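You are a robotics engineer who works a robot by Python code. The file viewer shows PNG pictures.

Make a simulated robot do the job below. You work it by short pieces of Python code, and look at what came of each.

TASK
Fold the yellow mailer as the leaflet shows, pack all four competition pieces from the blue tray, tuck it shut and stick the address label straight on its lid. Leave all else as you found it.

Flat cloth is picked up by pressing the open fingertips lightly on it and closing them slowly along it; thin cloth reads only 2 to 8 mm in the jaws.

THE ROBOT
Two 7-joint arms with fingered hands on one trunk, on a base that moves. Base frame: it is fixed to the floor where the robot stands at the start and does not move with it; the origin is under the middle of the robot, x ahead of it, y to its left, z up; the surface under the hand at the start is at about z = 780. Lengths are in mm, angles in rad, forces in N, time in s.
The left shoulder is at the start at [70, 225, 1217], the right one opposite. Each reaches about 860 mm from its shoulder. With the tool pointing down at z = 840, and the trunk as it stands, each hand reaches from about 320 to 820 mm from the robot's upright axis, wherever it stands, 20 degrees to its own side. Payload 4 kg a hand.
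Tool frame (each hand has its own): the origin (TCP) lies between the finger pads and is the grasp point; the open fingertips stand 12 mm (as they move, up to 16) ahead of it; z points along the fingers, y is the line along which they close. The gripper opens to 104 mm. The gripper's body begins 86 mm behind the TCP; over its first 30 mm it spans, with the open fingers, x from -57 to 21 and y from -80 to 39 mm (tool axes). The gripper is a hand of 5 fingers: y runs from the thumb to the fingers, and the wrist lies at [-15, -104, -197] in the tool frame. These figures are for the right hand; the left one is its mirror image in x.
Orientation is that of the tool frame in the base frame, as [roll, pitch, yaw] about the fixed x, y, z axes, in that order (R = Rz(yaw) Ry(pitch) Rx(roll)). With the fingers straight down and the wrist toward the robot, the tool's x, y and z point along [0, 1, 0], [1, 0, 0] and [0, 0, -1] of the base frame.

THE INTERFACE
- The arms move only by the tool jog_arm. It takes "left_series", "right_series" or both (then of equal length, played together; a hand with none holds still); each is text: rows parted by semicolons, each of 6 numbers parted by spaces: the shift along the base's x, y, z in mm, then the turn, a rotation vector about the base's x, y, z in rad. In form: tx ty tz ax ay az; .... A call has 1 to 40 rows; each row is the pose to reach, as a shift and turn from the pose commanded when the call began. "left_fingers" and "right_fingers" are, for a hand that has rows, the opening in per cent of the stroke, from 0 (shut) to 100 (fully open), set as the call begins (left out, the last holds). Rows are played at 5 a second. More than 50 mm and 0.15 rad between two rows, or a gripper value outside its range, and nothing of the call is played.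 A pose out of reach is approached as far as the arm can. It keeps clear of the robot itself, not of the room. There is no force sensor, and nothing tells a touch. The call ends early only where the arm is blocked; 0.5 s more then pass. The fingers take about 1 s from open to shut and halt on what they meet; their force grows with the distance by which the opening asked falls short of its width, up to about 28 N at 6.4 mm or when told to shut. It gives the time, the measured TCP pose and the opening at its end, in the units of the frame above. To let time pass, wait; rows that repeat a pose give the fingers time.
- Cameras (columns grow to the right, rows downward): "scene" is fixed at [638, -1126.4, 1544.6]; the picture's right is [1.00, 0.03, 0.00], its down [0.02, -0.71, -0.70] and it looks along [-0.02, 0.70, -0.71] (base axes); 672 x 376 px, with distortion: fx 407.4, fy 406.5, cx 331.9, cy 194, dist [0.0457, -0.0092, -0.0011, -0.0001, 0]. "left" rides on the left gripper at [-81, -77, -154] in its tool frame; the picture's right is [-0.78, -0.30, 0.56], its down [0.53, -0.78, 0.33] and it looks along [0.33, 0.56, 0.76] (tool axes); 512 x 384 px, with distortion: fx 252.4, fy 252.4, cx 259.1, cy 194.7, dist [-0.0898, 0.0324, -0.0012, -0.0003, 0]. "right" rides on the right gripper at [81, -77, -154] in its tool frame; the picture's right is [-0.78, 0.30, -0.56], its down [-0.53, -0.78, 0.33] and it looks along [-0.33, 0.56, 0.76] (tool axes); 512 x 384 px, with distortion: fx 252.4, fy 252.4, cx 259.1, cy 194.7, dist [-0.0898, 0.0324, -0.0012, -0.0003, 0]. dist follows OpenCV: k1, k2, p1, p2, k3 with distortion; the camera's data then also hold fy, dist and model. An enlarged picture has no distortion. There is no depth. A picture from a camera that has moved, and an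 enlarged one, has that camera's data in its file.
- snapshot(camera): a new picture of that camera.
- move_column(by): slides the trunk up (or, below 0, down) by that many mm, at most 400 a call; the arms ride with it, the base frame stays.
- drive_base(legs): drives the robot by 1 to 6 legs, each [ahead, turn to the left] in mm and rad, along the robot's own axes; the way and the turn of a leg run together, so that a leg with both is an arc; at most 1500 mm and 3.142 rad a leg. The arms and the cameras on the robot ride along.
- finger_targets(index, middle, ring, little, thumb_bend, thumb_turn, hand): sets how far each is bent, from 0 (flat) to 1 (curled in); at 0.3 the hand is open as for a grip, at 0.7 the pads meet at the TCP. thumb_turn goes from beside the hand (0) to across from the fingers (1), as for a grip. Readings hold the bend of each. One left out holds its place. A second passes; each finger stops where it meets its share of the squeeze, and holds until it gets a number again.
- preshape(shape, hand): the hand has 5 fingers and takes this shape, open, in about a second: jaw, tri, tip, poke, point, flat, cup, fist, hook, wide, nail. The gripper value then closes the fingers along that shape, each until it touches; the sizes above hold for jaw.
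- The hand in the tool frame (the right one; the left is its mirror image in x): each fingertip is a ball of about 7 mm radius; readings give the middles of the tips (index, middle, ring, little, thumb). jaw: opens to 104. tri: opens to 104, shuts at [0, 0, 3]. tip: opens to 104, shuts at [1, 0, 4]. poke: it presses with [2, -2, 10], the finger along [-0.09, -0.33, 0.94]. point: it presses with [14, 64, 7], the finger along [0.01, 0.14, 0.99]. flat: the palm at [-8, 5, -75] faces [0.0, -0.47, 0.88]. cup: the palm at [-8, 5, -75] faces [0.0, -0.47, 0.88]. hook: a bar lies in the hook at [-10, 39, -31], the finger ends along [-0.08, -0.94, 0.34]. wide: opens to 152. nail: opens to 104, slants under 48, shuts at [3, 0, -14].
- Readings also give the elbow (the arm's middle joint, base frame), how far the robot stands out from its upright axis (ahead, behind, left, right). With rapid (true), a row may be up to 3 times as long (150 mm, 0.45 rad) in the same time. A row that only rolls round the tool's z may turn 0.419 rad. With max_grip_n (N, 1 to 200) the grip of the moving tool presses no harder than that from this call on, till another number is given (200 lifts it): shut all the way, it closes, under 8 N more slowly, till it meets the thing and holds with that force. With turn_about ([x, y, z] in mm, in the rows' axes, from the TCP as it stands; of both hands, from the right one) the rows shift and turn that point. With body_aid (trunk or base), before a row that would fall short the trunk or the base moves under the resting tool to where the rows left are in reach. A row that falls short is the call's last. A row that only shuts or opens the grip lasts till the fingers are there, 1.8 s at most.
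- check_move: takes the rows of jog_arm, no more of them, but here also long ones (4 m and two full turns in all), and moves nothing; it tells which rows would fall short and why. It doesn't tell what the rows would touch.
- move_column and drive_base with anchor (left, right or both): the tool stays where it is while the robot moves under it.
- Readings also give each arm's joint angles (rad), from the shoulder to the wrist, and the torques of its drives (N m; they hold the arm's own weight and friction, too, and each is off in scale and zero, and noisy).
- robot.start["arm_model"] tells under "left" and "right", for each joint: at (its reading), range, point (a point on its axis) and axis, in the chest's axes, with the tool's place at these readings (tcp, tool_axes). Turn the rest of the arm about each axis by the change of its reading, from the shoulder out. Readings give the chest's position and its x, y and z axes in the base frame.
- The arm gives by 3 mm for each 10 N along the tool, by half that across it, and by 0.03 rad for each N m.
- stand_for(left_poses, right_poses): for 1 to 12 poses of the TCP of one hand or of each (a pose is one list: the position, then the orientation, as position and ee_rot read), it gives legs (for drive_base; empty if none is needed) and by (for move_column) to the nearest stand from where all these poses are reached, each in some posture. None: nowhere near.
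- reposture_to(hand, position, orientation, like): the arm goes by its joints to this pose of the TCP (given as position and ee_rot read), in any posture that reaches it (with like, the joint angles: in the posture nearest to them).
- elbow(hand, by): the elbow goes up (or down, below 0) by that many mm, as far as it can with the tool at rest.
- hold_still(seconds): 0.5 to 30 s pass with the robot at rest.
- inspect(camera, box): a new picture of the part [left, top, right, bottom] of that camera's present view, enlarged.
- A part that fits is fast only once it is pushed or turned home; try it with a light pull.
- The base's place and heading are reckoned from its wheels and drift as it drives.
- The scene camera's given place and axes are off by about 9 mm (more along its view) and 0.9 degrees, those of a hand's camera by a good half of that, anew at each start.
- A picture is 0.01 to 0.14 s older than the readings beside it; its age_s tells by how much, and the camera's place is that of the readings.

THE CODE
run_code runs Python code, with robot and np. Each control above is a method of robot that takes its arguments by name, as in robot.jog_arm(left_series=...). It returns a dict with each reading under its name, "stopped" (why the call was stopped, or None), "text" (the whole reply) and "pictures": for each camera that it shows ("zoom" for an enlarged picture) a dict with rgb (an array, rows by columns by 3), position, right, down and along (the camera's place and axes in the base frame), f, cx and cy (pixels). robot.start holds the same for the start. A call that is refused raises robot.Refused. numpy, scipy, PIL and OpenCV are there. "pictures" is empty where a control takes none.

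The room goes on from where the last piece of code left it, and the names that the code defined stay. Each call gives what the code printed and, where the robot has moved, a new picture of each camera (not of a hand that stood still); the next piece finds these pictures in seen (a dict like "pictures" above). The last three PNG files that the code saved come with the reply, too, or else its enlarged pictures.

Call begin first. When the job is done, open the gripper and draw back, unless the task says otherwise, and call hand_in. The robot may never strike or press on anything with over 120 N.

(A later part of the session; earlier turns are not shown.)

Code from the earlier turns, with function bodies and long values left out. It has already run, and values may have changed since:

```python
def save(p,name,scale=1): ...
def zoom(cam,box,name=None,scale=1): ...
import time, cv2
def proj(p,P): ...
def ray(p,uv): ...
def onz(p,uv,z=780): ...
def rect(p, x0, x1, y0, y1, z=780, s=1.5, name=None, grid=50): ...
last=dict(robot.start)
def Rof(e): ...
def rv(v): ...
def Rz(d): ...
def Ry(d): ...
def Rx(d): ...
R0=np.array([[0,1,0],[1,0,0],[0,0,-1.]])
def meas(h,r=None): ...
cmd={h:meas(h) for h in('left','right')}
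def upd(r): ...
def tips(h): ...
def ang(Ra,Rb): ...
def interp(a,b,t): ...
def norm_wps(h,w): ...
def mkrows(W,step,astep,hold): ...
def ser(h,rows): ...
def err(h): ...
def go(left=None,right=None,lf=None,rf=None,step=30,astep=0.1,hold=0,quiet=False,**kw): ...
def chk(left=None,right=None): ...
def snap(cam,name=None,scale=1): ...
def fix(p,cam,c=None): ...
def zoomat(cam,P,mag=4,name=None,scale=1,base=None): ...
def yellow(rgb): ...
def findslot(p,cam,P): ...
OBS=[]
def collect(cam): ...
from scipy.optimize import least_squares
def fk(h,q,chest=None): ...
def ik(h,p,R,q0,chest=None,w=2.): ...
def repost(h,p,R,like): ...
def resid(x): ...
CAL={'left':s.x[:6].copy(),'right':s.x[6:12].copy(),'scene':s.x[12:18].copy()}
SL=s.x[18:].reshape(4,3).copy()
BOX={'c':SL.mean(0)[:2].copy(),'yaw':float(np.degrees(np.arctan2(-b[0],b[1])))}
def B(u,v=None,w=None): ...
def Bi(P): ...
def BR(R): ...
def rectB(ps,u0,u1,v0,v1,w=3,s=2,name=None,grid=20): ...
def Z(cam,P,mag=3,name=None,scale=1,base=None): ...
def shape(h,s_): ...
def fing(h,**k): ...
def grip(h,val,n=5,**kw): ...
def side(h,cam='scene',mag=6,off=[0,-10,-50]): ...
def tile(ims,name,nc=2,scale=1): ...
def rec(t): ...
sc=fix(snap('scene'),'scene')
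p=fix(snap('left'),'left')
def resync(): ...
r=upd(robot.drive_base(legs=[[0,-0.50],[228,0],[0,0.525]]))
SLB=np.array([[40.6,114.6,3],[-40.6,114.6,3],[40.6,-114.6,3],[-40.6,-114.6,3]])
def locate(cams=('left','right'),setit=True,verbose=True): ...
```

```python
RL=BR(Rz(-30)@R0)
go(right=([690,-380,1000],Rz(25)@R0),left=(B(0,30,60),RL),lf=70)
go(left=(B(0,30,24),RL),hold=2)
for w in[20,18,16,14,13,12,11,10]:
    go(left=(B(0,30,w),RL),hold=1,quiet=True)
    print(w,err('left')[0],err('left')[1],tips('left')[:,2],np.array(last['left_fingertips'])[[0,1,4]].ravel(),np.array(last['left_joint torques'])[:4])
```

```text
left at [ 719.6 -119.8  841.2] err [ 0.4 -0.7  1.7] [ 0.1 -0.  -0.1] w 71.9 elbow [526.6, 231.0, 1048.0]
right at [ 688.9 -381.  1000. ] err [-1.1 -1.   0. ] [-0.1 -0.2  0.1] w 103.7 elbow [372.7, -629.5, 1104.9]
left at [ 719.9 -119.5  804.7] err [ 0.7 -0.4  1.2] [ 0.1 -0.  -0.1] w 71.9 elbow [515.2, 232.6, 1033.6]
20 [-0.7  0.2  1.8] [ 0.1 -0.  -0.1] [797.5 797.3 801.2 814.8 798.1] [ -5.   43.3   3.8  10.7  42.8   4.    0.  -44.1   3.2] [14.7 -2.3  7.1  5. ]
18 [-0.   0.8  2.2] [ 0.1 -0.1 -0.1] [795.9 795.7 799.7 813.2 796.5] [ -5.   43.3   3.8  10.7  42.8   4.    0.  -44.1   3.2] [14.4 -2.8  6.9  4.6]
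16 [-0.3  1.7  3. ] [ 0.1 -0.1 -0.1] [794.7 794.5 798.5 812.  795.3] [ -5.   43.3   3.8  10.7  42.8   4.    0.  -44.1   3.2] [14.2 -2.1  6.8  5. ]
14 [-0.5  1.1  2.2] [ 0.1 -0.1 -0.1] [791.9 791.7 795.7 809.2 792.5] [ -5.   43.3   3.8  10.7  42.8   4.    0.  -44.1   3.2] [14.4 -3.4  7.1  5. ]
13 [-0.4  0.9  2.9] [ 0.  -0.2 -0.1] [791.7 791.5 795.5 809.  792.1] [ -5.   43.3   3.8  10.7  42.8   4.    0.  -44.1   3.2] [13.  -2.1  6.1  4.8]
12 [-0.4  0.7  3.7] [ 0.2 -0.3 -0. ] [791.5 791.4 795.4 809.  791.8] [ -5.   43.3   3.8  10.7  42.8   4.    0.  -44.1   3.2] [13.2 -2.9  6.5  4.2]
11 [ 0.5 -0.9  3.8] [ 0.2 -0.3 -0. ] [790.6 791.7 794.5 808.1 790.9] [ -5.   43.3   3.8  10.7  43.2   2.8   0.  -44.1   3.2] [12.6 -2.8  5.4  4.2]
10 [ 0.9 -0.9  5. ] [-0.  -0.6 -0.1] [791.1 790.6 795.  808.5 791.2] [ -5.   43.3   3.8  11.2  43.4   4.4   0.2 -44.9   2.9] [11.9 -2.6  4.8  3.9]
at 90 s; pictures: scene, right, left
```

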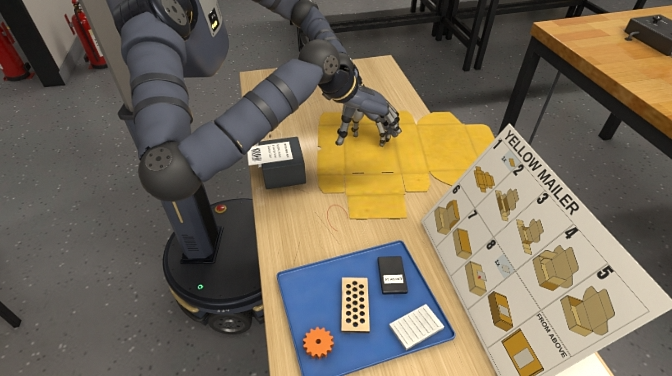

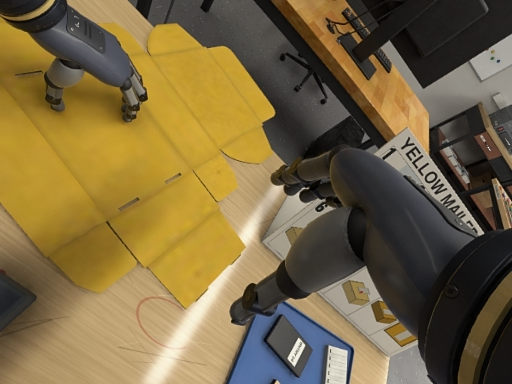

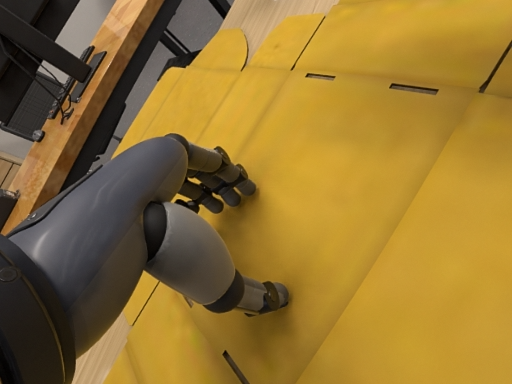

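```python
go(left=(B(0,100,10),RL),step=10,hold=1)
go(left=(B(0,100,60),RL))
cmd['left']=(cmd['left'][0]+[0,0.5,2.0],cmd['left'][1])
BOX['c']=B(0,70,0)[:2]
go(left=([680,130,950],Rz(-25)@R0),right=([690,-280,950],Rz(25)@R0),hold=2)
locate()
snap('scene','a.png')
```

```text
left at [718.3 -51.3 795.2] err [ 1.4 -2.2  5.7] [-0.2 -0.7 -0.4] w 72.2 elbow [493.8, 284.1, 1043.1]
left at [715.9 -48.7 842.2] err [-1.   0.4  2.7] [ 0.2 -0.2 -0. ] w 72.6 elbow [499.6, 292.4, 1059.0]
left at [680.1 128.7 950. ] err [ 0.1 -1.3  0. ] [ 0.1 -0.1 -0.4] w 72.6 elbow [389.9, 419.6, 1154.8]
right at [ 691.  -281.   950.8] err [ 1.  -1.   0.8] [-0.1 -0.2  0.1] w 103.7 elbow [425.4, -567.1, 1037.9]
too few
at 95 s; pictures: scene, right, left, a.png
```

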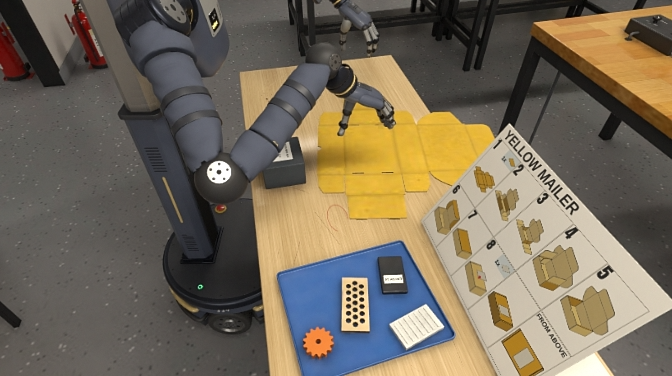

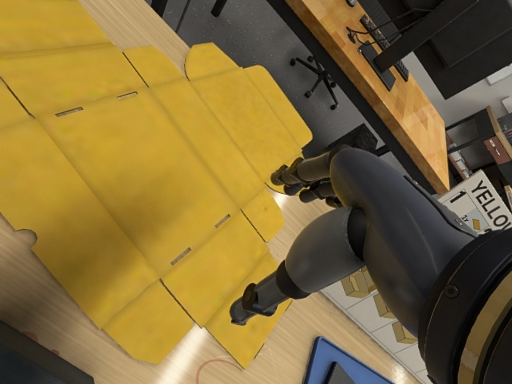

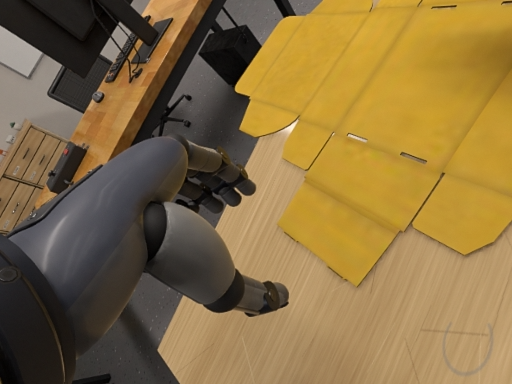

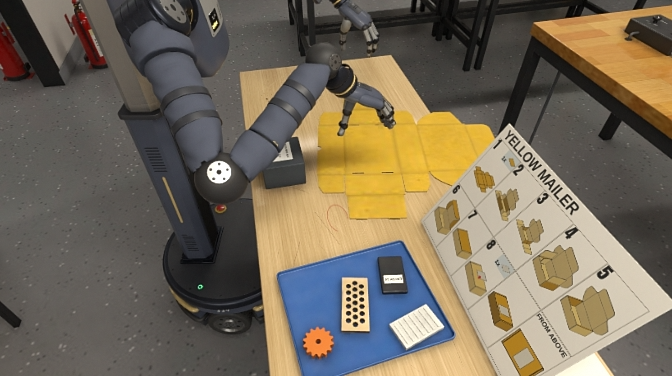

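```python
BOX['c']=B(0,-70,0)[:2]
locate()
shape('left','nail'); grip('left',45)
print(last['left_fingertips'],last['left_bend'])
T=tips('left')
z1=Z('left',T[4],6); z2=Z('left',T[0],6)
def mark(z,Ps,col=(255,0,0),im=None):
    im=z['rgb'].copy() if im is None else im
    for t in np.atleast_2d(Ps):
        u,v=proj(z,t)
        if abs(u)<5000 and abs(v)<5000: cv2.circle(im,(int(round(u)),int(round(v))),2,col,-1)
    return im
tile([mark(z1,T),mark(z2,T)],'a.png',scale=1.4)
```

```text
left 0 [ 0.6 -1.6  0. ]
left 1 [ 0.4 -1.5  0. ]
left 2 [ 0.6 -2.3  0. ]
right 0 [ 0.4 -0.3  0. ]
right 1 [ 0.2 -0.2  0. ]
right 2 [ 0.6 -1.   0. ]
right 3 [ 0.4 -1.2  0. ]
box [ 720.7 -150.2] 1.88 n 7
[[-1.3, 31.5, -13.8], [9.8, -3.8, -46.3], [25.7, -7.9, -54.6], [36.1, -8.4, -62.1], [-0.7, -30.4, -14.5]] [0.6, 0.93, 0.95, 0.96, 0.39, 1.0]
at 98 s; pictures: scene, left, a.png
```

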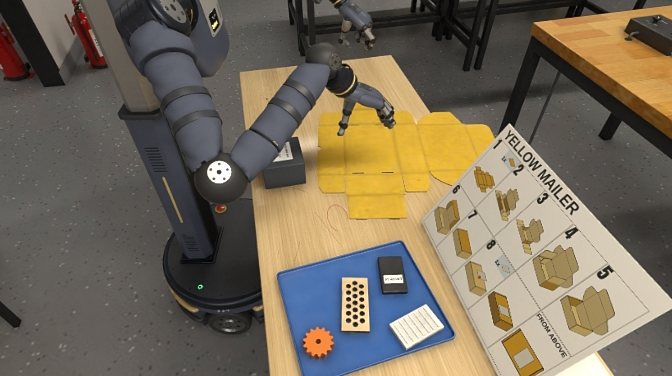

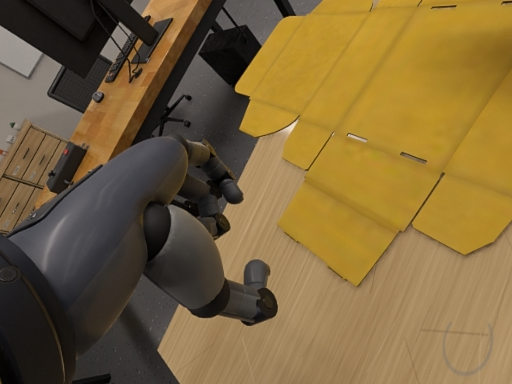

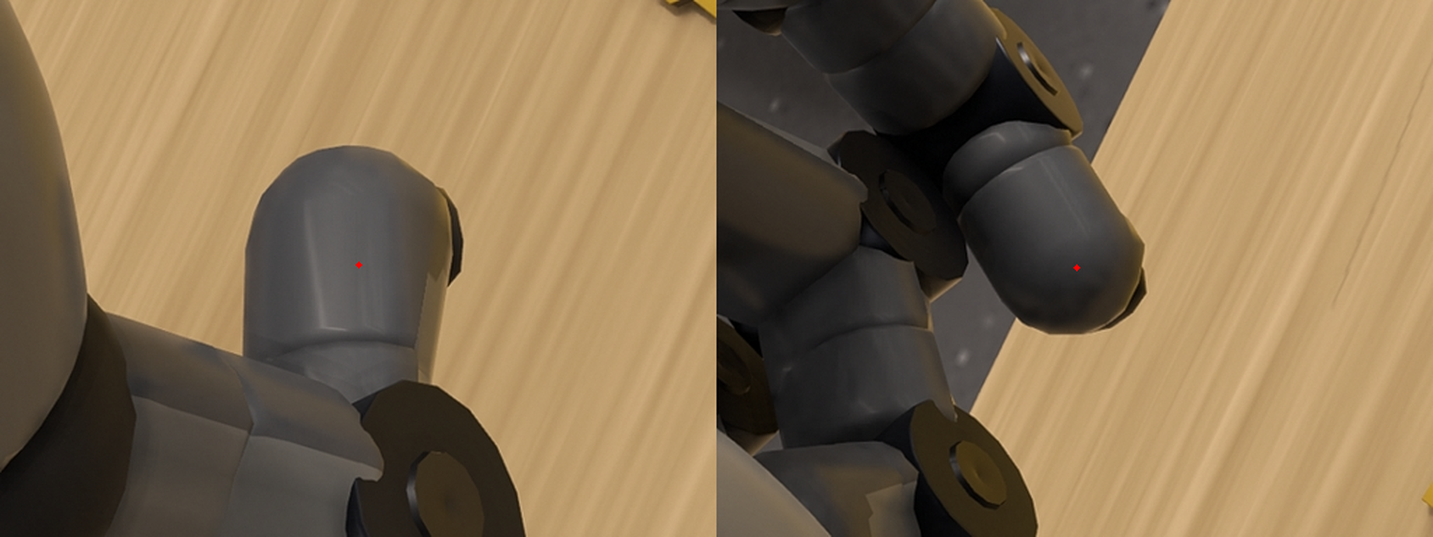

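```python
ZT=781.0
SLB[:,2]=1.5
def ft(h,i): return np.array(last[h+'_fingertips'][i],float)
def tippose(P,R,off): return (np.array(P,float)-R@np.array(off,float),R)
fing('left',index=0.9); print(last['left_fingertips'],last['left_bend'])
RR=BR(Rz(60)@R0); RL=BR(R0)
TH=ft('left',4)
print(chk(left=tippose(B(-175,80,40),RL,TH),right=(B(25,-70,40),RR)))
go(left=tippose(B(-175,80,40),RL,TH),right=(B(25,-70,40),RR),rf=40,hold=2)
print(last['right_fingertips'])
tile([side('left')],'a.png',1,1.5)
```

```text
[[-6.2, -1.5, -27.6], [9.8, -3.8, -46.3], [25.7, -7.9, -54.6], [36.1, -8.4, -62.1], [-0.7, -30.4, -14.5]] [0.82, 0.93, 0.95, 0.96, 0.39, 1.0]
every row is in reach
left fingertips at the last pose, as now bent (base frame): [[571.0, -81.0, 833.0], [569.0, -66.0, 853.0], [565.0, -50.0, 861.0], [564.0, -39.0, 868.0], [542.0, -77.0, 821.0]]
right fingertips at the last pose, as now bent (base frame): [[770.0, -166.0, 819.0], [785.0, -173.0, 818.0], [800.0, -181.0, 822.0], [812.0, -190.0, 841.0], [720.0, -272.0, 820.0]]
left at [571.9 -73.3 806.4] err [-1.6  1.  -0.1] [-0.   0.2 -0.2] w 13.5 elbow [459.2, 246.9, 984.5]
right at [ 747.2 -218.2  822.1] err [-0.8  1.1  1.1] [-0.3  0.  -0.2] w 42.1 elbow [463.8, -508.5, 1008.3]
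[[5.8, 28.1, 4.3], [-10.7, 27.7, 3.7], [-27.0, 28.9, 0.4], [-43.2, 30.0, -12.0], [0.4, -29.1, 1.9]]
at 102 s; pictures: scene, right, left, a.png
```

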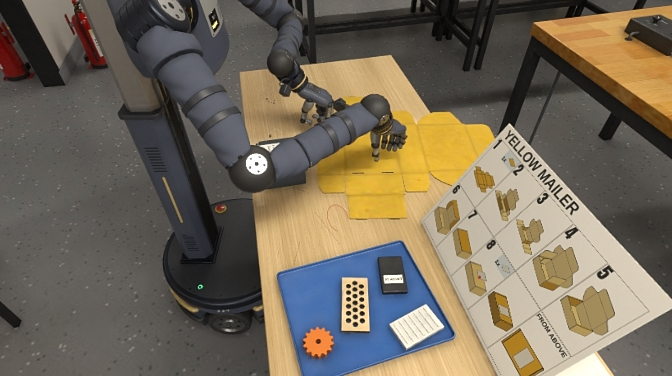

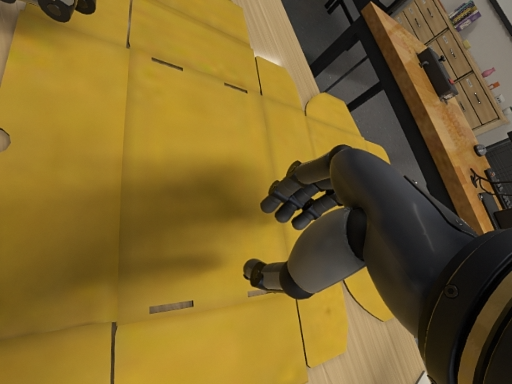

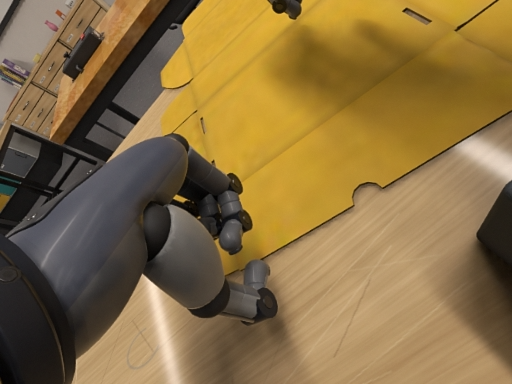

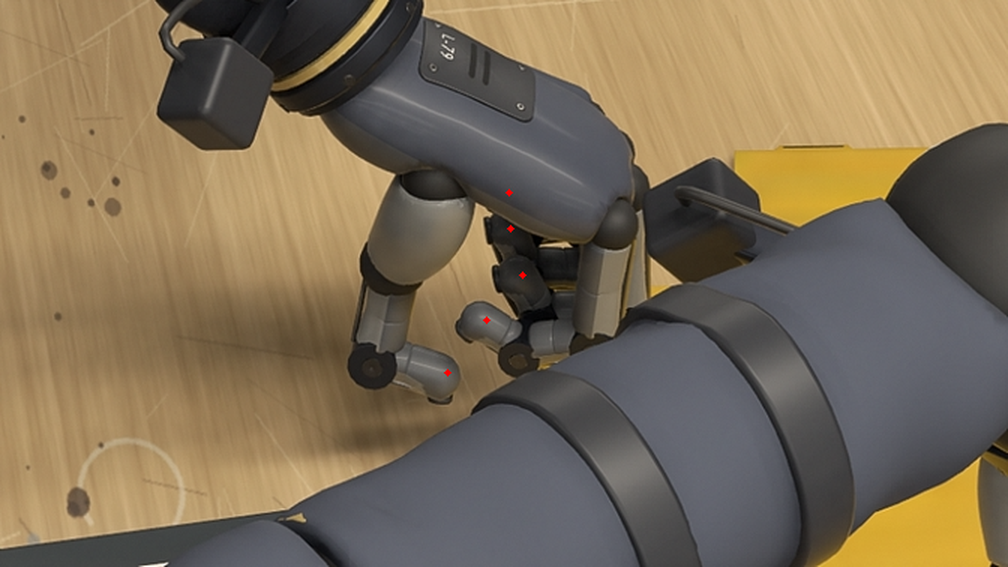

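```python
fing('left',index=0.0); print(last['left_fingertips'],last['left_bend'])
TH=ft('left',4)
go(right=[(B(25,-70,20),RR),(B(25,-70,11),RR)],step=10,hold=1); print(tips('right')[:,2])
go(left=tippose(B(-170,80,20),RL,TH))
for w in[15,13,11,10,9,8,7]:
    go(left=tippose(B(-170,80,w),RL,TH),hold=1,quiet=True)
    print(w,err('left')[0],err('left')[1],Bi(tips('left')[4]),ft('left',4),np.array(last['left_joint torques'])[:4])
z=Z('left',tips('left')[4],4); tile([mark(z,tips('left'))],'a.png',1,2)
```

```text
[[-6.1, 13.7, -7.7], [9.8, -3.8, -46.3], [25.7, -7.9, -54.6], [36.1, -8.4, -62.1], [-0.7, -30.4, -14.5]] [0.72, 0.93, 0.95, 0.96, 0.39, 1.0]
right at [ 748.3 -220.7  794.7] err [ 0.3 -1.4  2.7] [ 0.  -0.1 -0.2] w 42.2 elbow [458.1, -501.2, 998.5]
[790.6 791.1 794.4 806.8 792.8]
left at [577.3 -73.4 786. ] err [-1.2  0.7 -0.5] [-0.   0.3 -0.3] w 110.4 elbow [456.9, 248.7, 980.1]
15 [ 1.3  0.4 -1.2] [-0.   0.2 -0.3] [-168.7   80.6   13.9] [ -0.7 -30.4 -14.5] [10.2 -2.2  5.6  6.2]
13 [-0.6  0.6  0.9] [-0.   0.2 -0.3] [-170.6   80.8   14. ] [ -0.7 -30.4 -14.5] [ 9.4 -2.3  5.   6. ]
11 [0.4 0.2 0.5] [-0.   0.2 -0.3] [-169.6   80.4   11.6] [ -0.7 -30.4 -14.5] [10.6 -2.4  5.6  6. ]
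10 [-0.4  0.4  0.9] [-0.   0.2 -0.3] [-170.4   80.6   11. ] [ -0.7 -30.4 -14.5] [ 9.8 -2.1  5.3  6.5]
9 [-0.  -0.3 -0.7] [-0.   0.2 -0.3] [-170.    79.9    8.4] [ -0.7 -30.4 -14.5] [10.  -2.7  5.2  6.2]
8 [ 0.1 -0.2  0.5] [-0.1  0.2 -0.3] [-169.9   80.     8.6] [ -0.7 -30.4 -14.5] [10.2 -2.2  5.4  5.7]
7 [-1.3  0.7  0.3] [-0.   0.2 -0.3] [-171.3   80.9    7.4] [ -0.7 -30.4 -14.5] [ 9.7 -1.4  4.6  5.8]
at 110 s; pictures: scene, right, left, a.png
```

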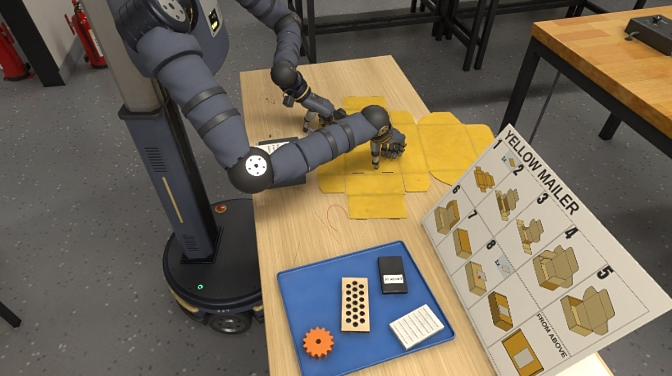

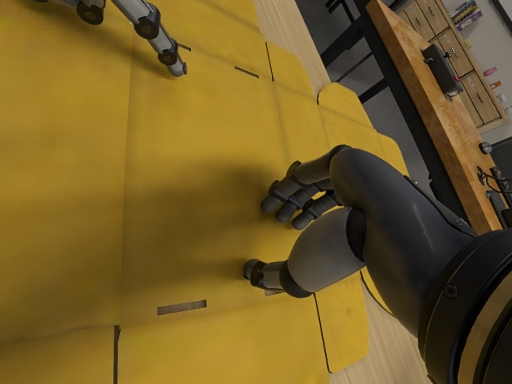

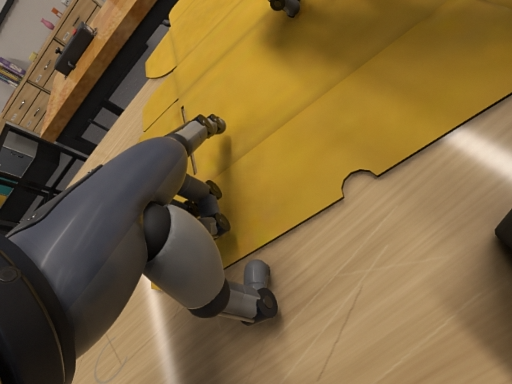

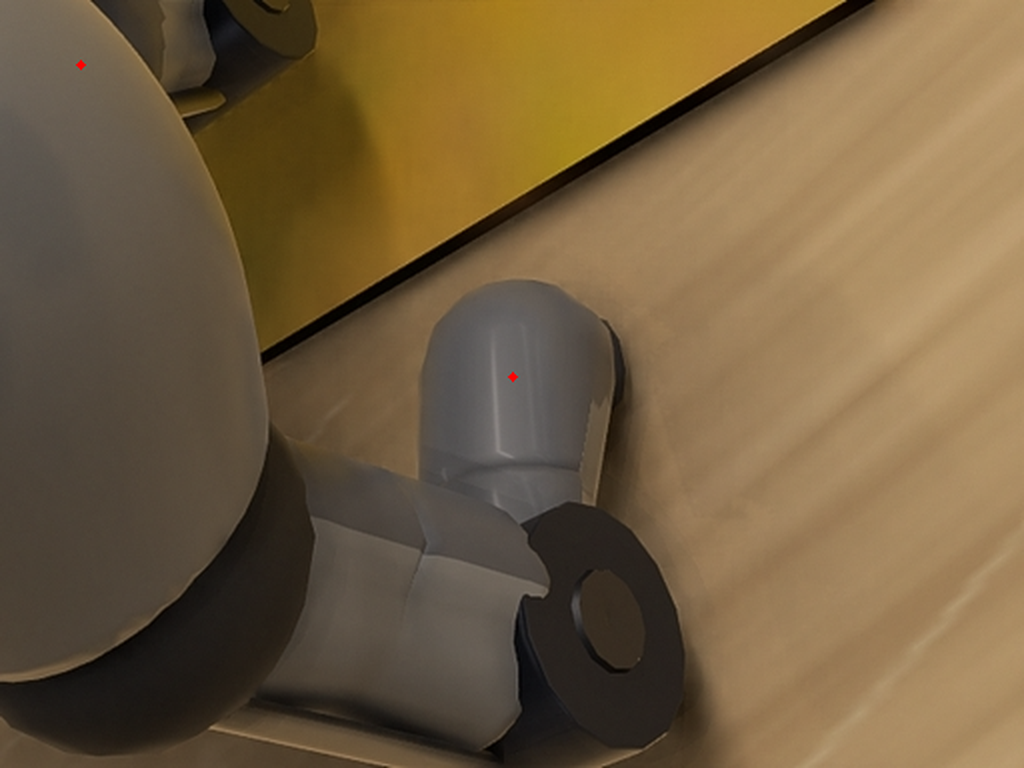

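```python
ims=[]
for u,w in[(-170,6),(-163,6),(-160,6),(-157,6),(-154,6),(-152,6)]:
    go(left=tippose(B(u,80,w),RL,TH),hold=1,quiet=True,step=5)
    print(u,w,err('left')[0],err('left')[1],Bi(tips('left')[4]),ft('left',4),np.array(last['left_joint torques'])[:4])
    z=Z('left',tips('left')[4],6); ims.append(z['rgb'])
tile(ims,'a.png',3,1)
print(last['left_fingertips'])
```

```text
-170 6 [-0.9  0.7  1. ] [-0.1  0.2 -0.3] [-170.9   81.     7.1] [ -0.7 -30.4 -14.5] [ 8.9 -2.1  4.8  5.5]
-163 6 [-1.2 -0.3  0.7] [-0.1  0.4 -0.2] [-164.2   79.9    6.9] [ -0.7 -30.4 -14.5] [10.2 -1.7  5.4  5.2]
-160 6 [-1.2  0.7  0.6] [-0.1  0.4 -0.2] [-161.1   80.9    6.8] [ -0.7 -30.4 -14.5] [10.1 -1.3  5.3  4.5]
-157 6 [-2.8 -0.8  0.7] [-0.1  0.4 -0.2] [-160.    78.9    6.6] [ -1.2 -30.6 -14.2] [10.5 -1.2  5.6  4.6]
-154 6 [-2.8 -0.9  2.1] [-0.1  0.4 -0.3] [-158.3   79.7    8.4] [ -0.4 -31.9 -14.6] [11.2 -1.1  5.7  3.7]
-152 6 [-1.3 -0.6  2.7] [-0.1  0.4 -0.3] [-154.7   80.     9. ] [ -0.4 -31.9 -14.6] [10.6 -1.8  5.9  3.9]
[[-10.8, 95.8, -23.8], [9.8, -3.8, -46.3], [25.7, -7.9, -54.6], [36.1, -8.4, -62.1], [-0.4, -31.9, -14.6]]
at 114 s; pictures: scene, left, a.png
```

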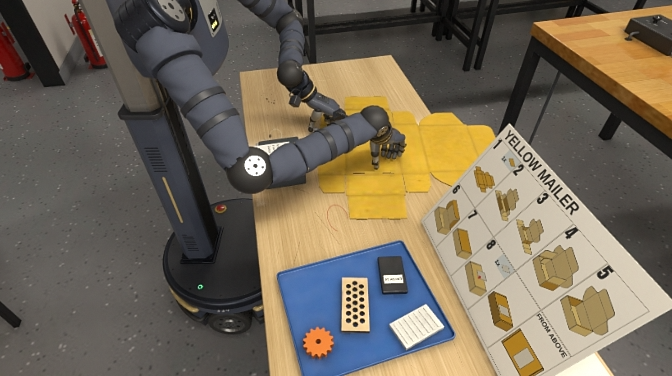

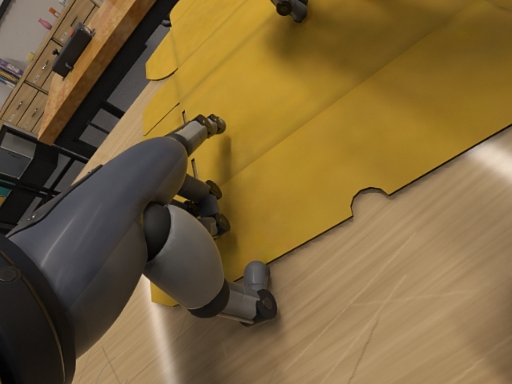

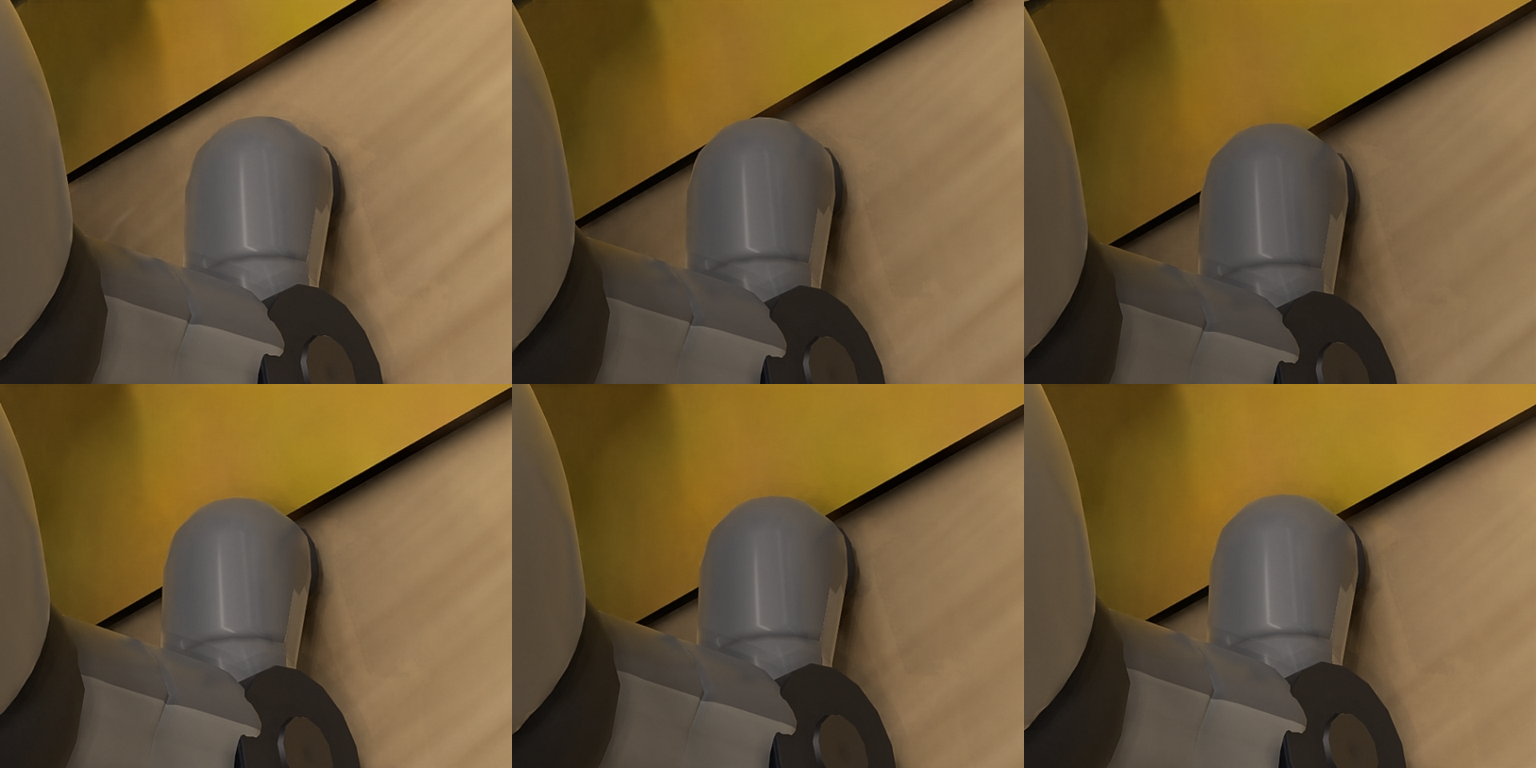

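```python
ims=[]
for th in[3,7,12,18]:
    t=np.radians(th); u=-77-77*np.cos(t)+1.5; w=77*np.sin(t)+6
    go(left=tippose(B(u,80,w),RL,TH),hold=1,quiet=True,step=4)
    print(th,err('left')[0],err('left')[1],Bi(tips('left')[4]),ft('left',4),np.array(last['left_joint torques'])[:4])
    z=Z('left',tips('left')[4],4); ims.append(z['rgb'])
tile(ims,'a.png',2,1)
```

```text
3 [-0.1 -0.8 -0.6] [-0.   0.2 -0.3] [-154.    79.6    9.6] [ -0.4 -31.9 -14.6] [11.6 -1.6  5.9  5.8]
7 [-0.4  0.6 -0.3] [-0.   0.2 -0.3] [-152.6   79.9   15.7] [ -1.6 -30.7 -15. ] [11.  -1.9  5.2  5.7]
12 [ 0.3  0.3 -0.7] [-0.   0.2 -0.3] [-150.8   79.5   21.9] [ -1.6 -30.7 -15. ] [11.  -2.4  5.3  5.7]
18 [-1.6  2.  -0.2] [-0.   0.2 -0.3] [-150.5   81.3   30.2] [ -1.6 -30.7 -15. ] [10.6 -2.3  5.7  5.6]
at 118 s; pictures: scene, left, a.png
```

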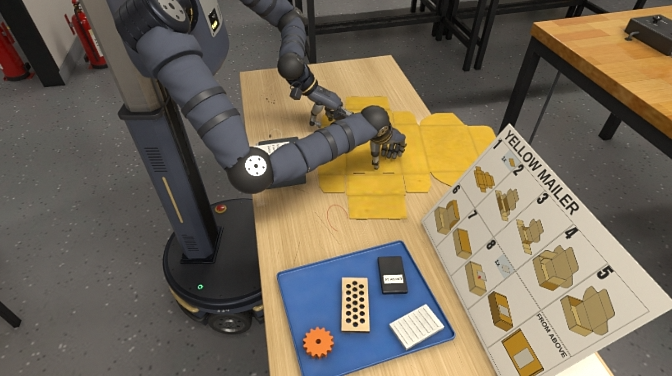

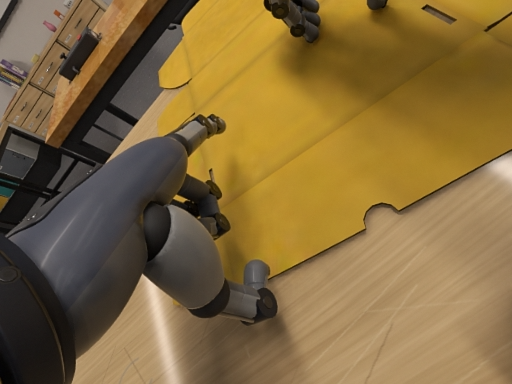

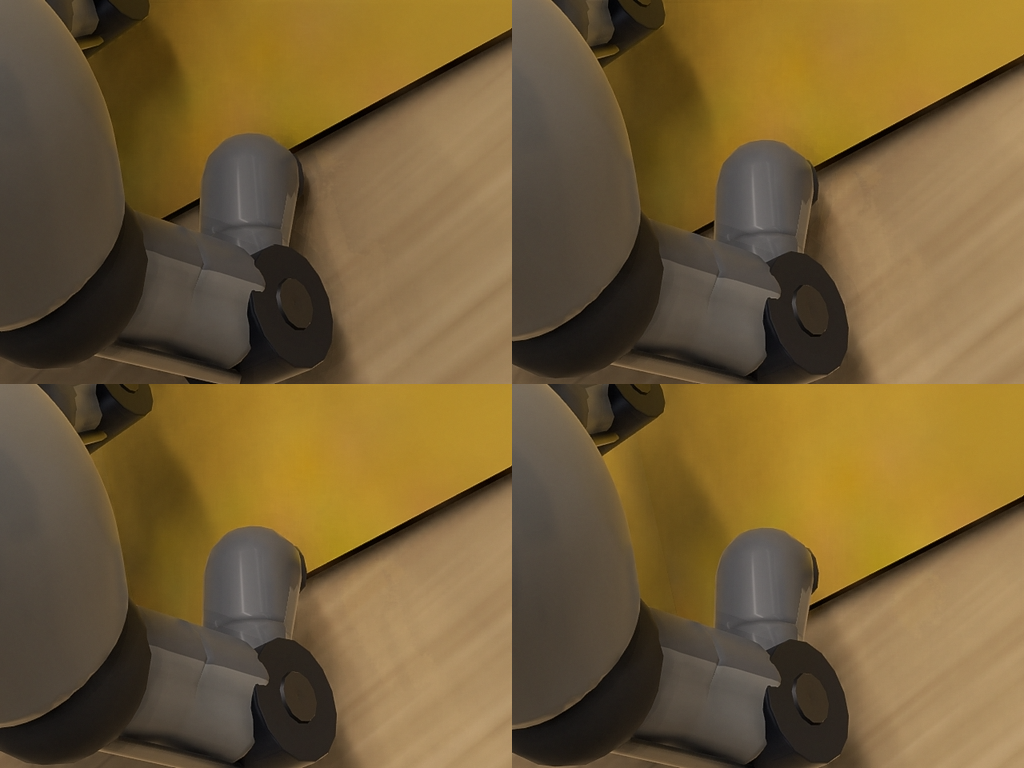

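```python
go(left=(cmd['left'][0]+[0,30,80],None),right=(cmd['right'][0]+[0,-20,100],None))
go(right=([640,-480,1050],Rz(20)@R0))
p=np.array([640,-640,1200.]); d=p-sc['position']; el=np.degrees(np.arctan2(d[2],d[1])); print(el)
R=Rx(el)@R0
print(chk(right=(p,R)))
go(right=(p,R))
shape('right','nail'); grip('right',45,8)
print(last['right_fingertips'],last['right_bend'])
z=Z('scene',tips('right')[[0,4]].mean(0),6); tile([mark(z,tips('right'))],'a.png',1,2.2)
print(z['f'],np.linalg.norm(d))
```

```text
left at [598.3 -43.7 876.7] err [-1.5 -0.3  0.4] [-0.1  0.2 -0.3] w 113.1 elbow [477.4, 275.5, 1019.1]
right at [ 745.8 -238.9  894.4] err [-2.2  0.4  2.4] [-0.1 -0.1  0. ] w 42.3 elbow [473.4, -527.6, 1032.4]
right at [ 641.3 -480.2 1049.4] err [ 1.3 -0.2 -0.6] [ 0.1 -0.  -0.3] w 42.3 elbow [268.1, -650.4, 1308.4]
-35.79151713076242
every row is in reach
right fingertips at the last pose, as now bent (base frame): [[668.0, -638.0, 1194.0], [667.0, -651.0, 1204.0], [669.0, -662.0, 1217.0], [670.0, -668.0, 1236.0], [611.0, -642.0, 1198.0]]
right at [ 640.5 -640.4 1202.5] err [ 0.5 -0.4  2.5] [-0.  -0.2 -0.2] w 42.3 elbow [231.1, -594.4, 1408.4]
[[1.3, 31.5, -14.1], [-8.6, -4.3, -47.6], [-25.7, -7.1, -54.9], [-36.2, -8.2, -62.5], [0.5, -31.5, -15.5]] [0.6, 0.93, 0.95, 0.96, 0.39, 1.0]
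2448.5 591.0739680002679
at 128 s; pictures: scene, right, left, a.png
```

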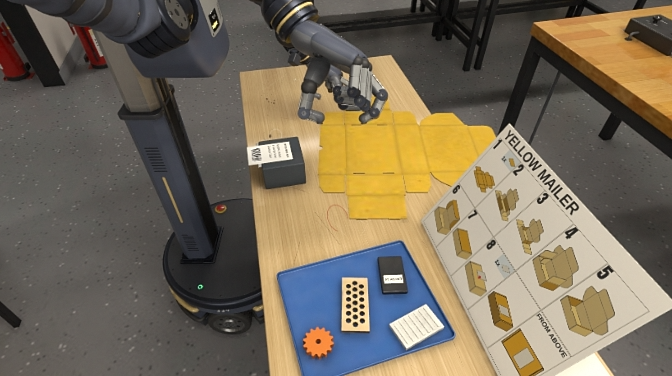

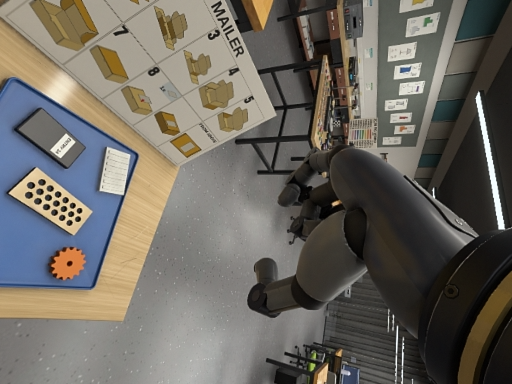

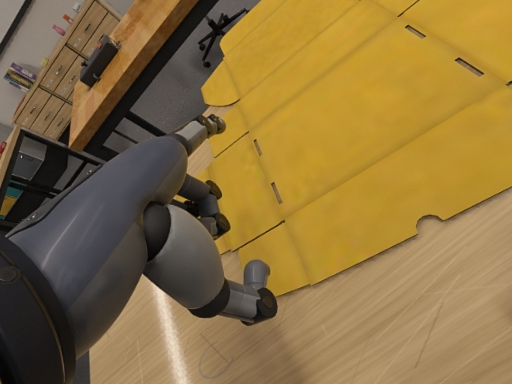

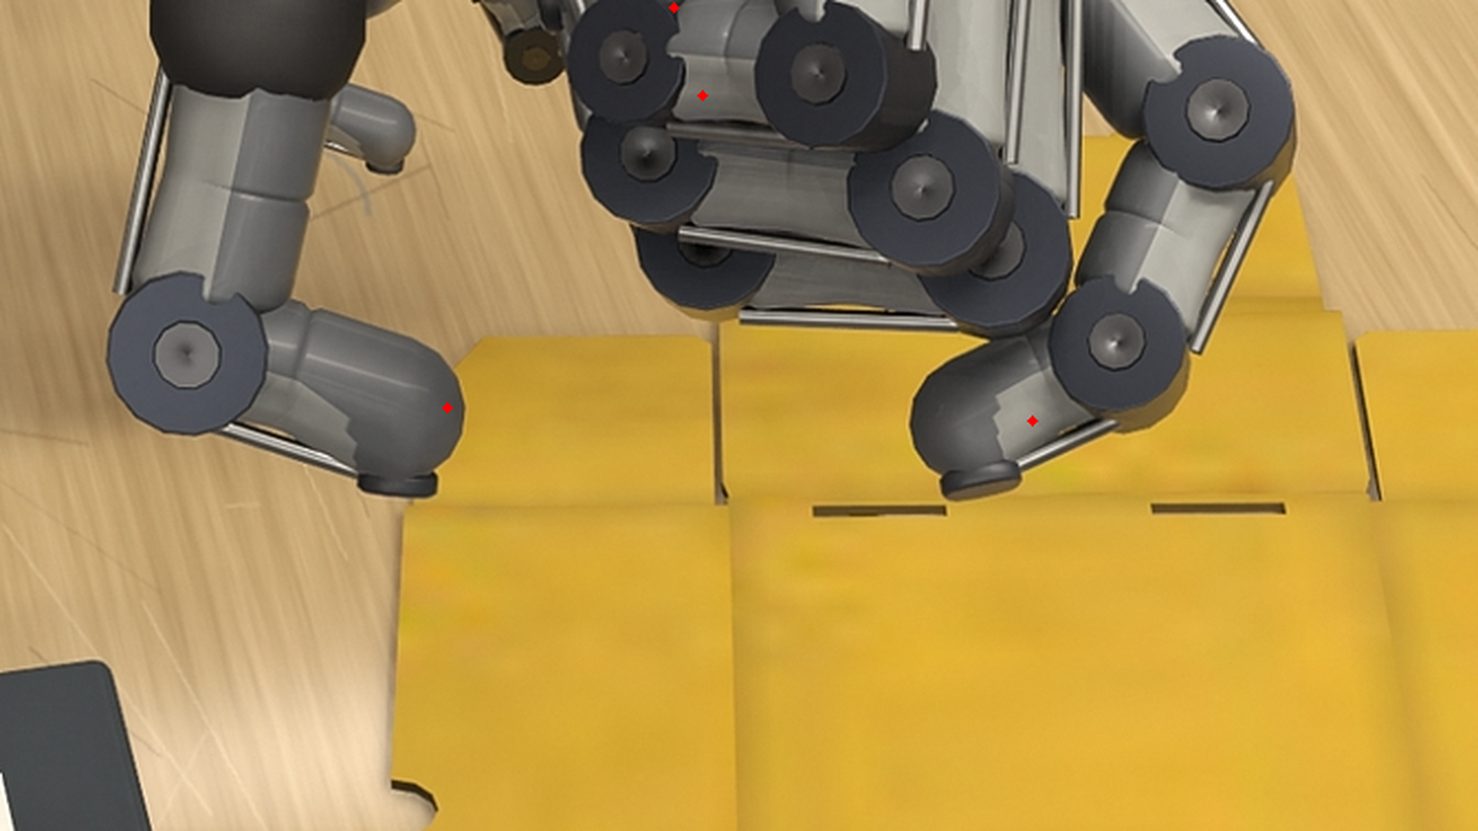

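```python
SOBS=[({k:v for k,v in z.items() if k!='rgb'},tips('right')[4].copy(),np.array([395,408])/2.2),({k:v for k,v in z.items() if k!='rgb'},tips('right')[0].copy(),np.array([975,421])/2.2)]
go(right=[([640,-480,1050],Rz(20)@R0),([690,-340,950],Rz(25)@R0)],hold=2)
shape('right','jaw')
oldc=BOX['c'].copy()
locate()
# refit scene camera
b=snap('scene'); base_sc={k:v for k,v in b.items() if k!='rgb'}
def unfix(z):
    q=dict(z)
    for k in('position','right','down','along'): q[k]=base_sc[k]
    return q
SO=[(unfix(a),P,uv) for a,P,uv in SOBS]
Rd=Rz(1.88-1.676)
for cam,i,p,uv in OBS:
    if cam=='scene':
        P=Rd@(SL[i]-SL.mean(0))+np.r_[720.5,-149.8,782.5]; SO.append((p,P,uv))
def rs(c):
    out=[]
    for p,P,uv in SO:
        q=fix(p,'scene',c); d=(P-q['position'])@q['along']; out+=list((proj(q,P)-uv)/q['f']*d/0.8)
    return np.r_[out,c[:3]/np.array([7,7,12]),c[3:]/0.012]
s2=least_squares(rs,CAL['scene'],x_scale=[1,1,1,.002,.002,.002])
with np.printoptions(precision=4): print(s2.x,s2.fun)
CAL['scene']=s2.x
snap('scene','a.png')
```

```text
right at [ 690.9 -342.7  951. ] err [ 0.9 -2.7  1. ] [-0.   0.   0.3] w 47.0 elbow [386.2, -610.1, 1076.5]
left 0 [6.2 0.1 0. ]
left 1 [6.  1.4 0. ]
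left 2 [ 2.5 -0.1  0. ]
left 3 [2.4 1.1 0. ]
right 0 [ 5.5 -2.3  0. ]
right 1 [ 5.6 -0.8  0. ]
right 2 [ 1.6 -1.7  0. ]
right 3 [ 1.8 -0.5  0. ]
box [ 724.7 -150.4] 0.95 n 8
[ 6.3164 -5.3816  6.0344  0.0093 -0.01    0.0124] [-0.255   0.0226  0.651   0.0029  0.7582  0.2211 -0.3886  0.174  -0.9798 -0.2936  0.3166 -0.216   0.9023 -0.7688  0.5029  0.7764 -0.8323  1.033 ]
at 135 s; pictures: scene, right, a.png
```

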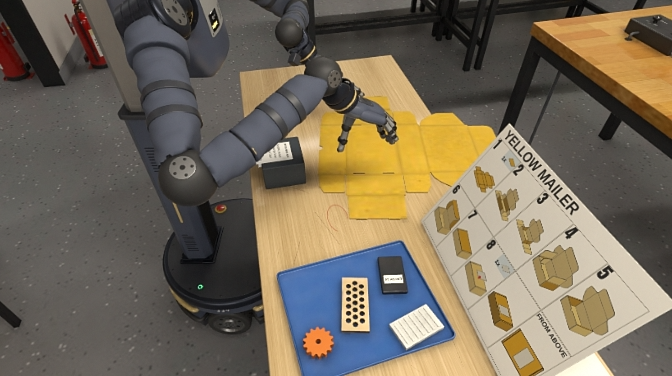

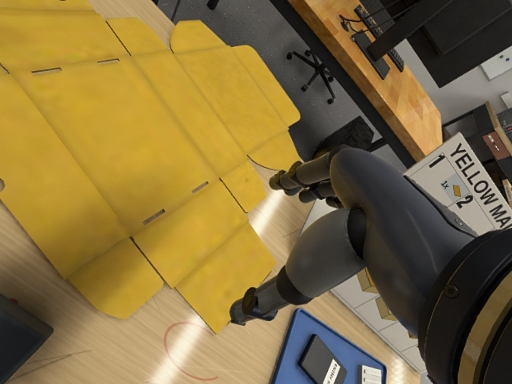

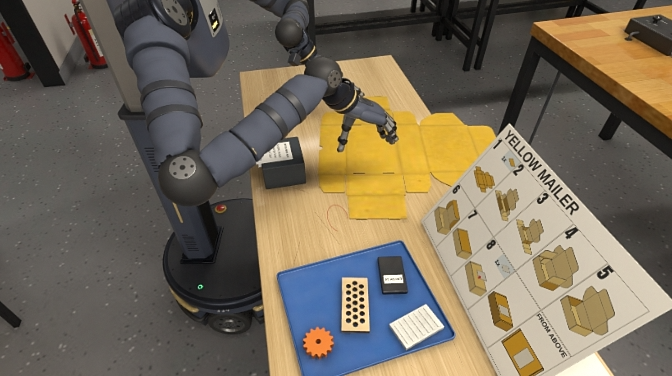

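```python
RR=BR(Rz(75)@R0); RL=BR(Ry(4)@R0)
go(left=tippose(B(-175,40,60),RL,TH),right=(B(30,0,70),RR),rf=100)
go(right=[(B(30,0,20),RR)],hold=1)
go(right=[(B(30,0,8),RR)],step=5,hold=1); print(Bi(tips('right')))
go(left=tippose(B(-168,40,15),RL,TH))
def st(h='left',i=4): print('err',err(h)[0],err(h)[1],'tip',Bi(tips(h)[i]),ft(h,i),np.array(last[h+'_joint torques'])[:4])
ims=[]
for u,w in[(-168,6),(-162,6),(-159,6),(-156,6),(-154,6)]:
    go(left=tippose(B(u,40,w),RL,TH),hold=1,quiet=True,step=5); st()
z=Z('left',tips('left')[4],6); ims.append(z['rgb'])
for u,w in[(-153,9),(-152.5,12),(-152,15)]:
    go(left=tippose(B(u,40,w),RL,TH),hold=1,quiet=True,step=2); st()
    z=Z('left',tips('left')[4],6); ims.append(z['rgb'])
tile(ims,'a.png',2,1)
```

```text
left at [ 577.8 -112.7  822.3] err [-0.5 -0.6 -2.1] [-0.1  0.2 -0.1] w 113.1 elbow [485.6, 208.2, 987.3]
right at [ 753.4 -151.5  850.7] err [-1.3 -1.6 -0.3] [-0.1 -0.1 -0. ] w 96.7 elbow [507.7, -456.0, 1016.8]
right at [ 754.9 -150.8  800.7] err [ 0.2 -0.9 -0.3] [ 0.1 -0.   0. ] w 96.7 elbow [501.7, -447.7, 1000.2]
right at [ 754.7 -150.4  793.3] err [ 0.  -0.5  4.3] [ 0.5 -0.3 -0.1] w 96.3 elbow [497.2, -447.2, 998.1]
[[ 38.9  55.6   8.3]
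 [ 55.7  53.8   9.1]
 [ 71.   49.8  13.2]
 [ 86.   43.5  31.9]
 [ 14.2 -58.9  11.1]]
left at [ 585.4 -111.8  779.3] err [ 0.1  0.2 -0.1] [-0.1  0.2 -0.1] w 113.1 elbow [472.9, 213.9, 977.2]
err [-1.4  0.5  1.4] [-0.1  0.2 -0.1] tip [-169.6   39.7    8. ] [ -1.6 -30.7 -15. ] [10.3 -2.7  4.8  4.7]
err [0.7 0.4 0.9] [-0.1  0.2 -0.1] tip [-161.5   39.6    7.5] [ -1.6 -30.7 -15. ] [10.3 -1.8  5.2  4.6]
err [-0.2 -0.1  1.3] [-0.1  0.3 -0.1] tip [-159.4   39.1    8. ] [ -1.6 -30.7 -15. ] [10.8 -2.1  5.1  4.6]
err [-1.5 -0.9  1.7] [-0.1  0.2 -0.1] tip [-158.8   40.2    7.6] [  0.3 -31.7 -14.2] [10.3 -1.9  5.3  4. ]
err [-4.4 -0.3  1.8] [-0.1  0.3 -0.3] tip [-159.7   40.9    7.7] [  0.3 -31.7 -14.2] [11.4 -1.9  5.9  3.2]
err [-3.3 -0.2 -0.8] [ 0.1  0.3 -0.3] tip [-157.6   41.     8.1] [  0.3 -31.7 -14.2] [12.8 -2.1  7.   4.2]
err [-2.1 -0.1 -0.4] [ 0.1  0.2 -0.2] tip [-155.9   41.    11.5] [  0.3 -31.7 -14.2] [12.8 -3.2  7.   5. ]
err [-2.2 -0.2 -0.8] [ 0.1  0.2 -0.2] tip [-155.5   41.    14.1] [  0.3 -31.7 -14.2] [13.3 -3.4  6.8  5.7]
at 151 s; pictures: scene, right, left, a.png
```

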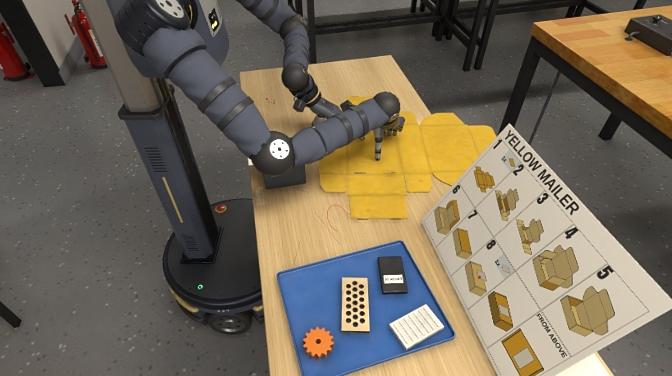

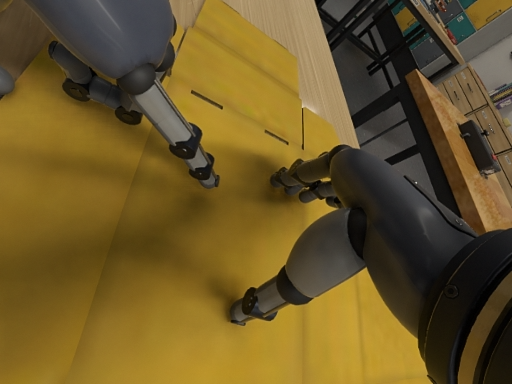

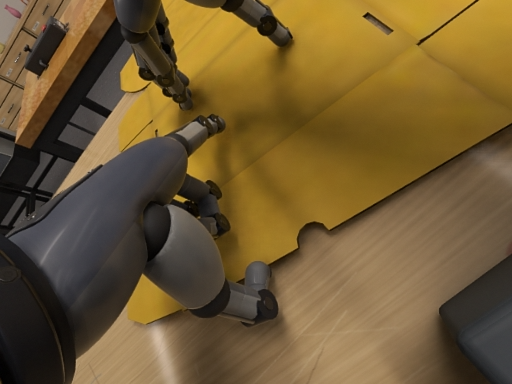

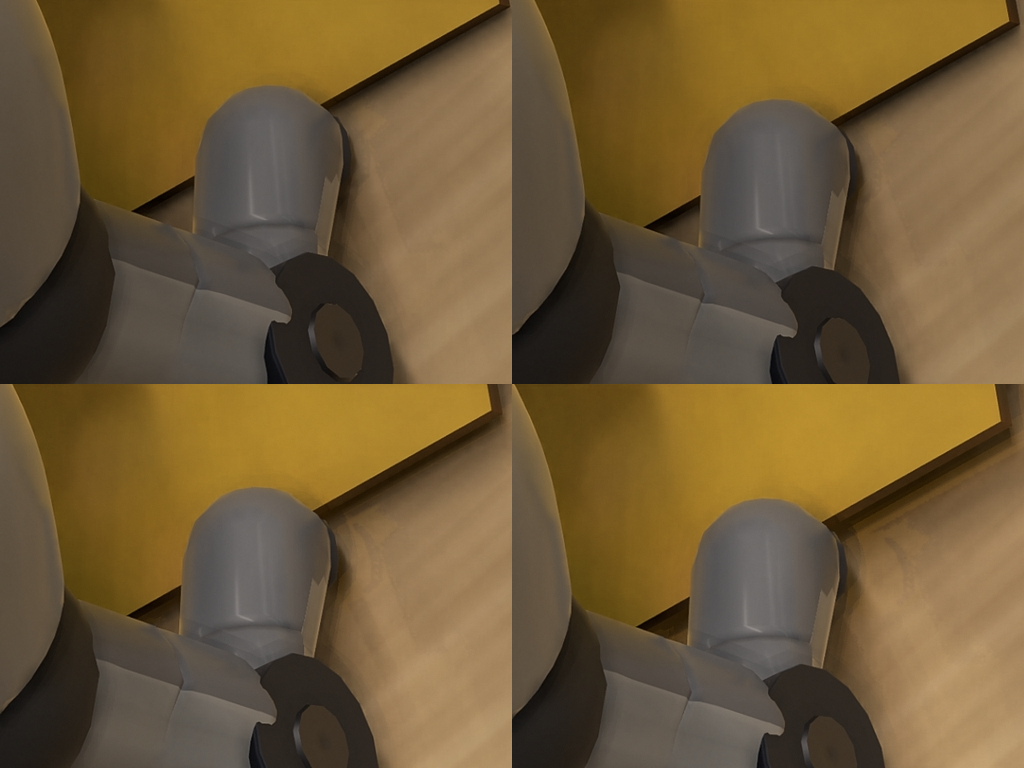

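```python
ims=[]
for th in[12,19,26,33]:
    t=np.radians(th); u=-152+77*(1-np.cos(t))+th*0.04; w=77*np.sin(t)+8
    go(left=tippose(B(u,40,w),RL,TH),hold=1,quiet=True,step=3); st()
    z=Z('left',tips('left')[4],3); ims.append(z['rgb'])
tile(ims,'a.png',2,1)
Z('scene',B(-60,0,30),4,'b.png',1.5)
```

```text
err [-2.5  0.5 -2.2] [ 0.1  0.2 -0.2] tip [-155.4   39.1   22. ] [ -2.2 -33.5 -14.4] [13.8 -2.5  6.8  5.2]
err [-1.  -1.  -0.8] [-0.1  0.1 -0.1] tip [-148.6   38.2   32.7] [ -1.6 -31.  -14.8] [11.9 -3.   6.   5.5]
err [-0.9 -0.6  0.5] [ 0.1  0.1 -0.2] tip [-144.6   38.6   42.7] [ -1.6 -31.  -14.8] [12.3 -4.   6.   6.3]
err [-0.5 -0.7 -0.3] [-0.   0.2 -0.1] tip [-139.3   38.5   50.1] [ -1.6 -31.  -14.8] [12.2 -3.1  5.8  5.4]
at 161 s; pictures: scene, left, a.png, b.png
```

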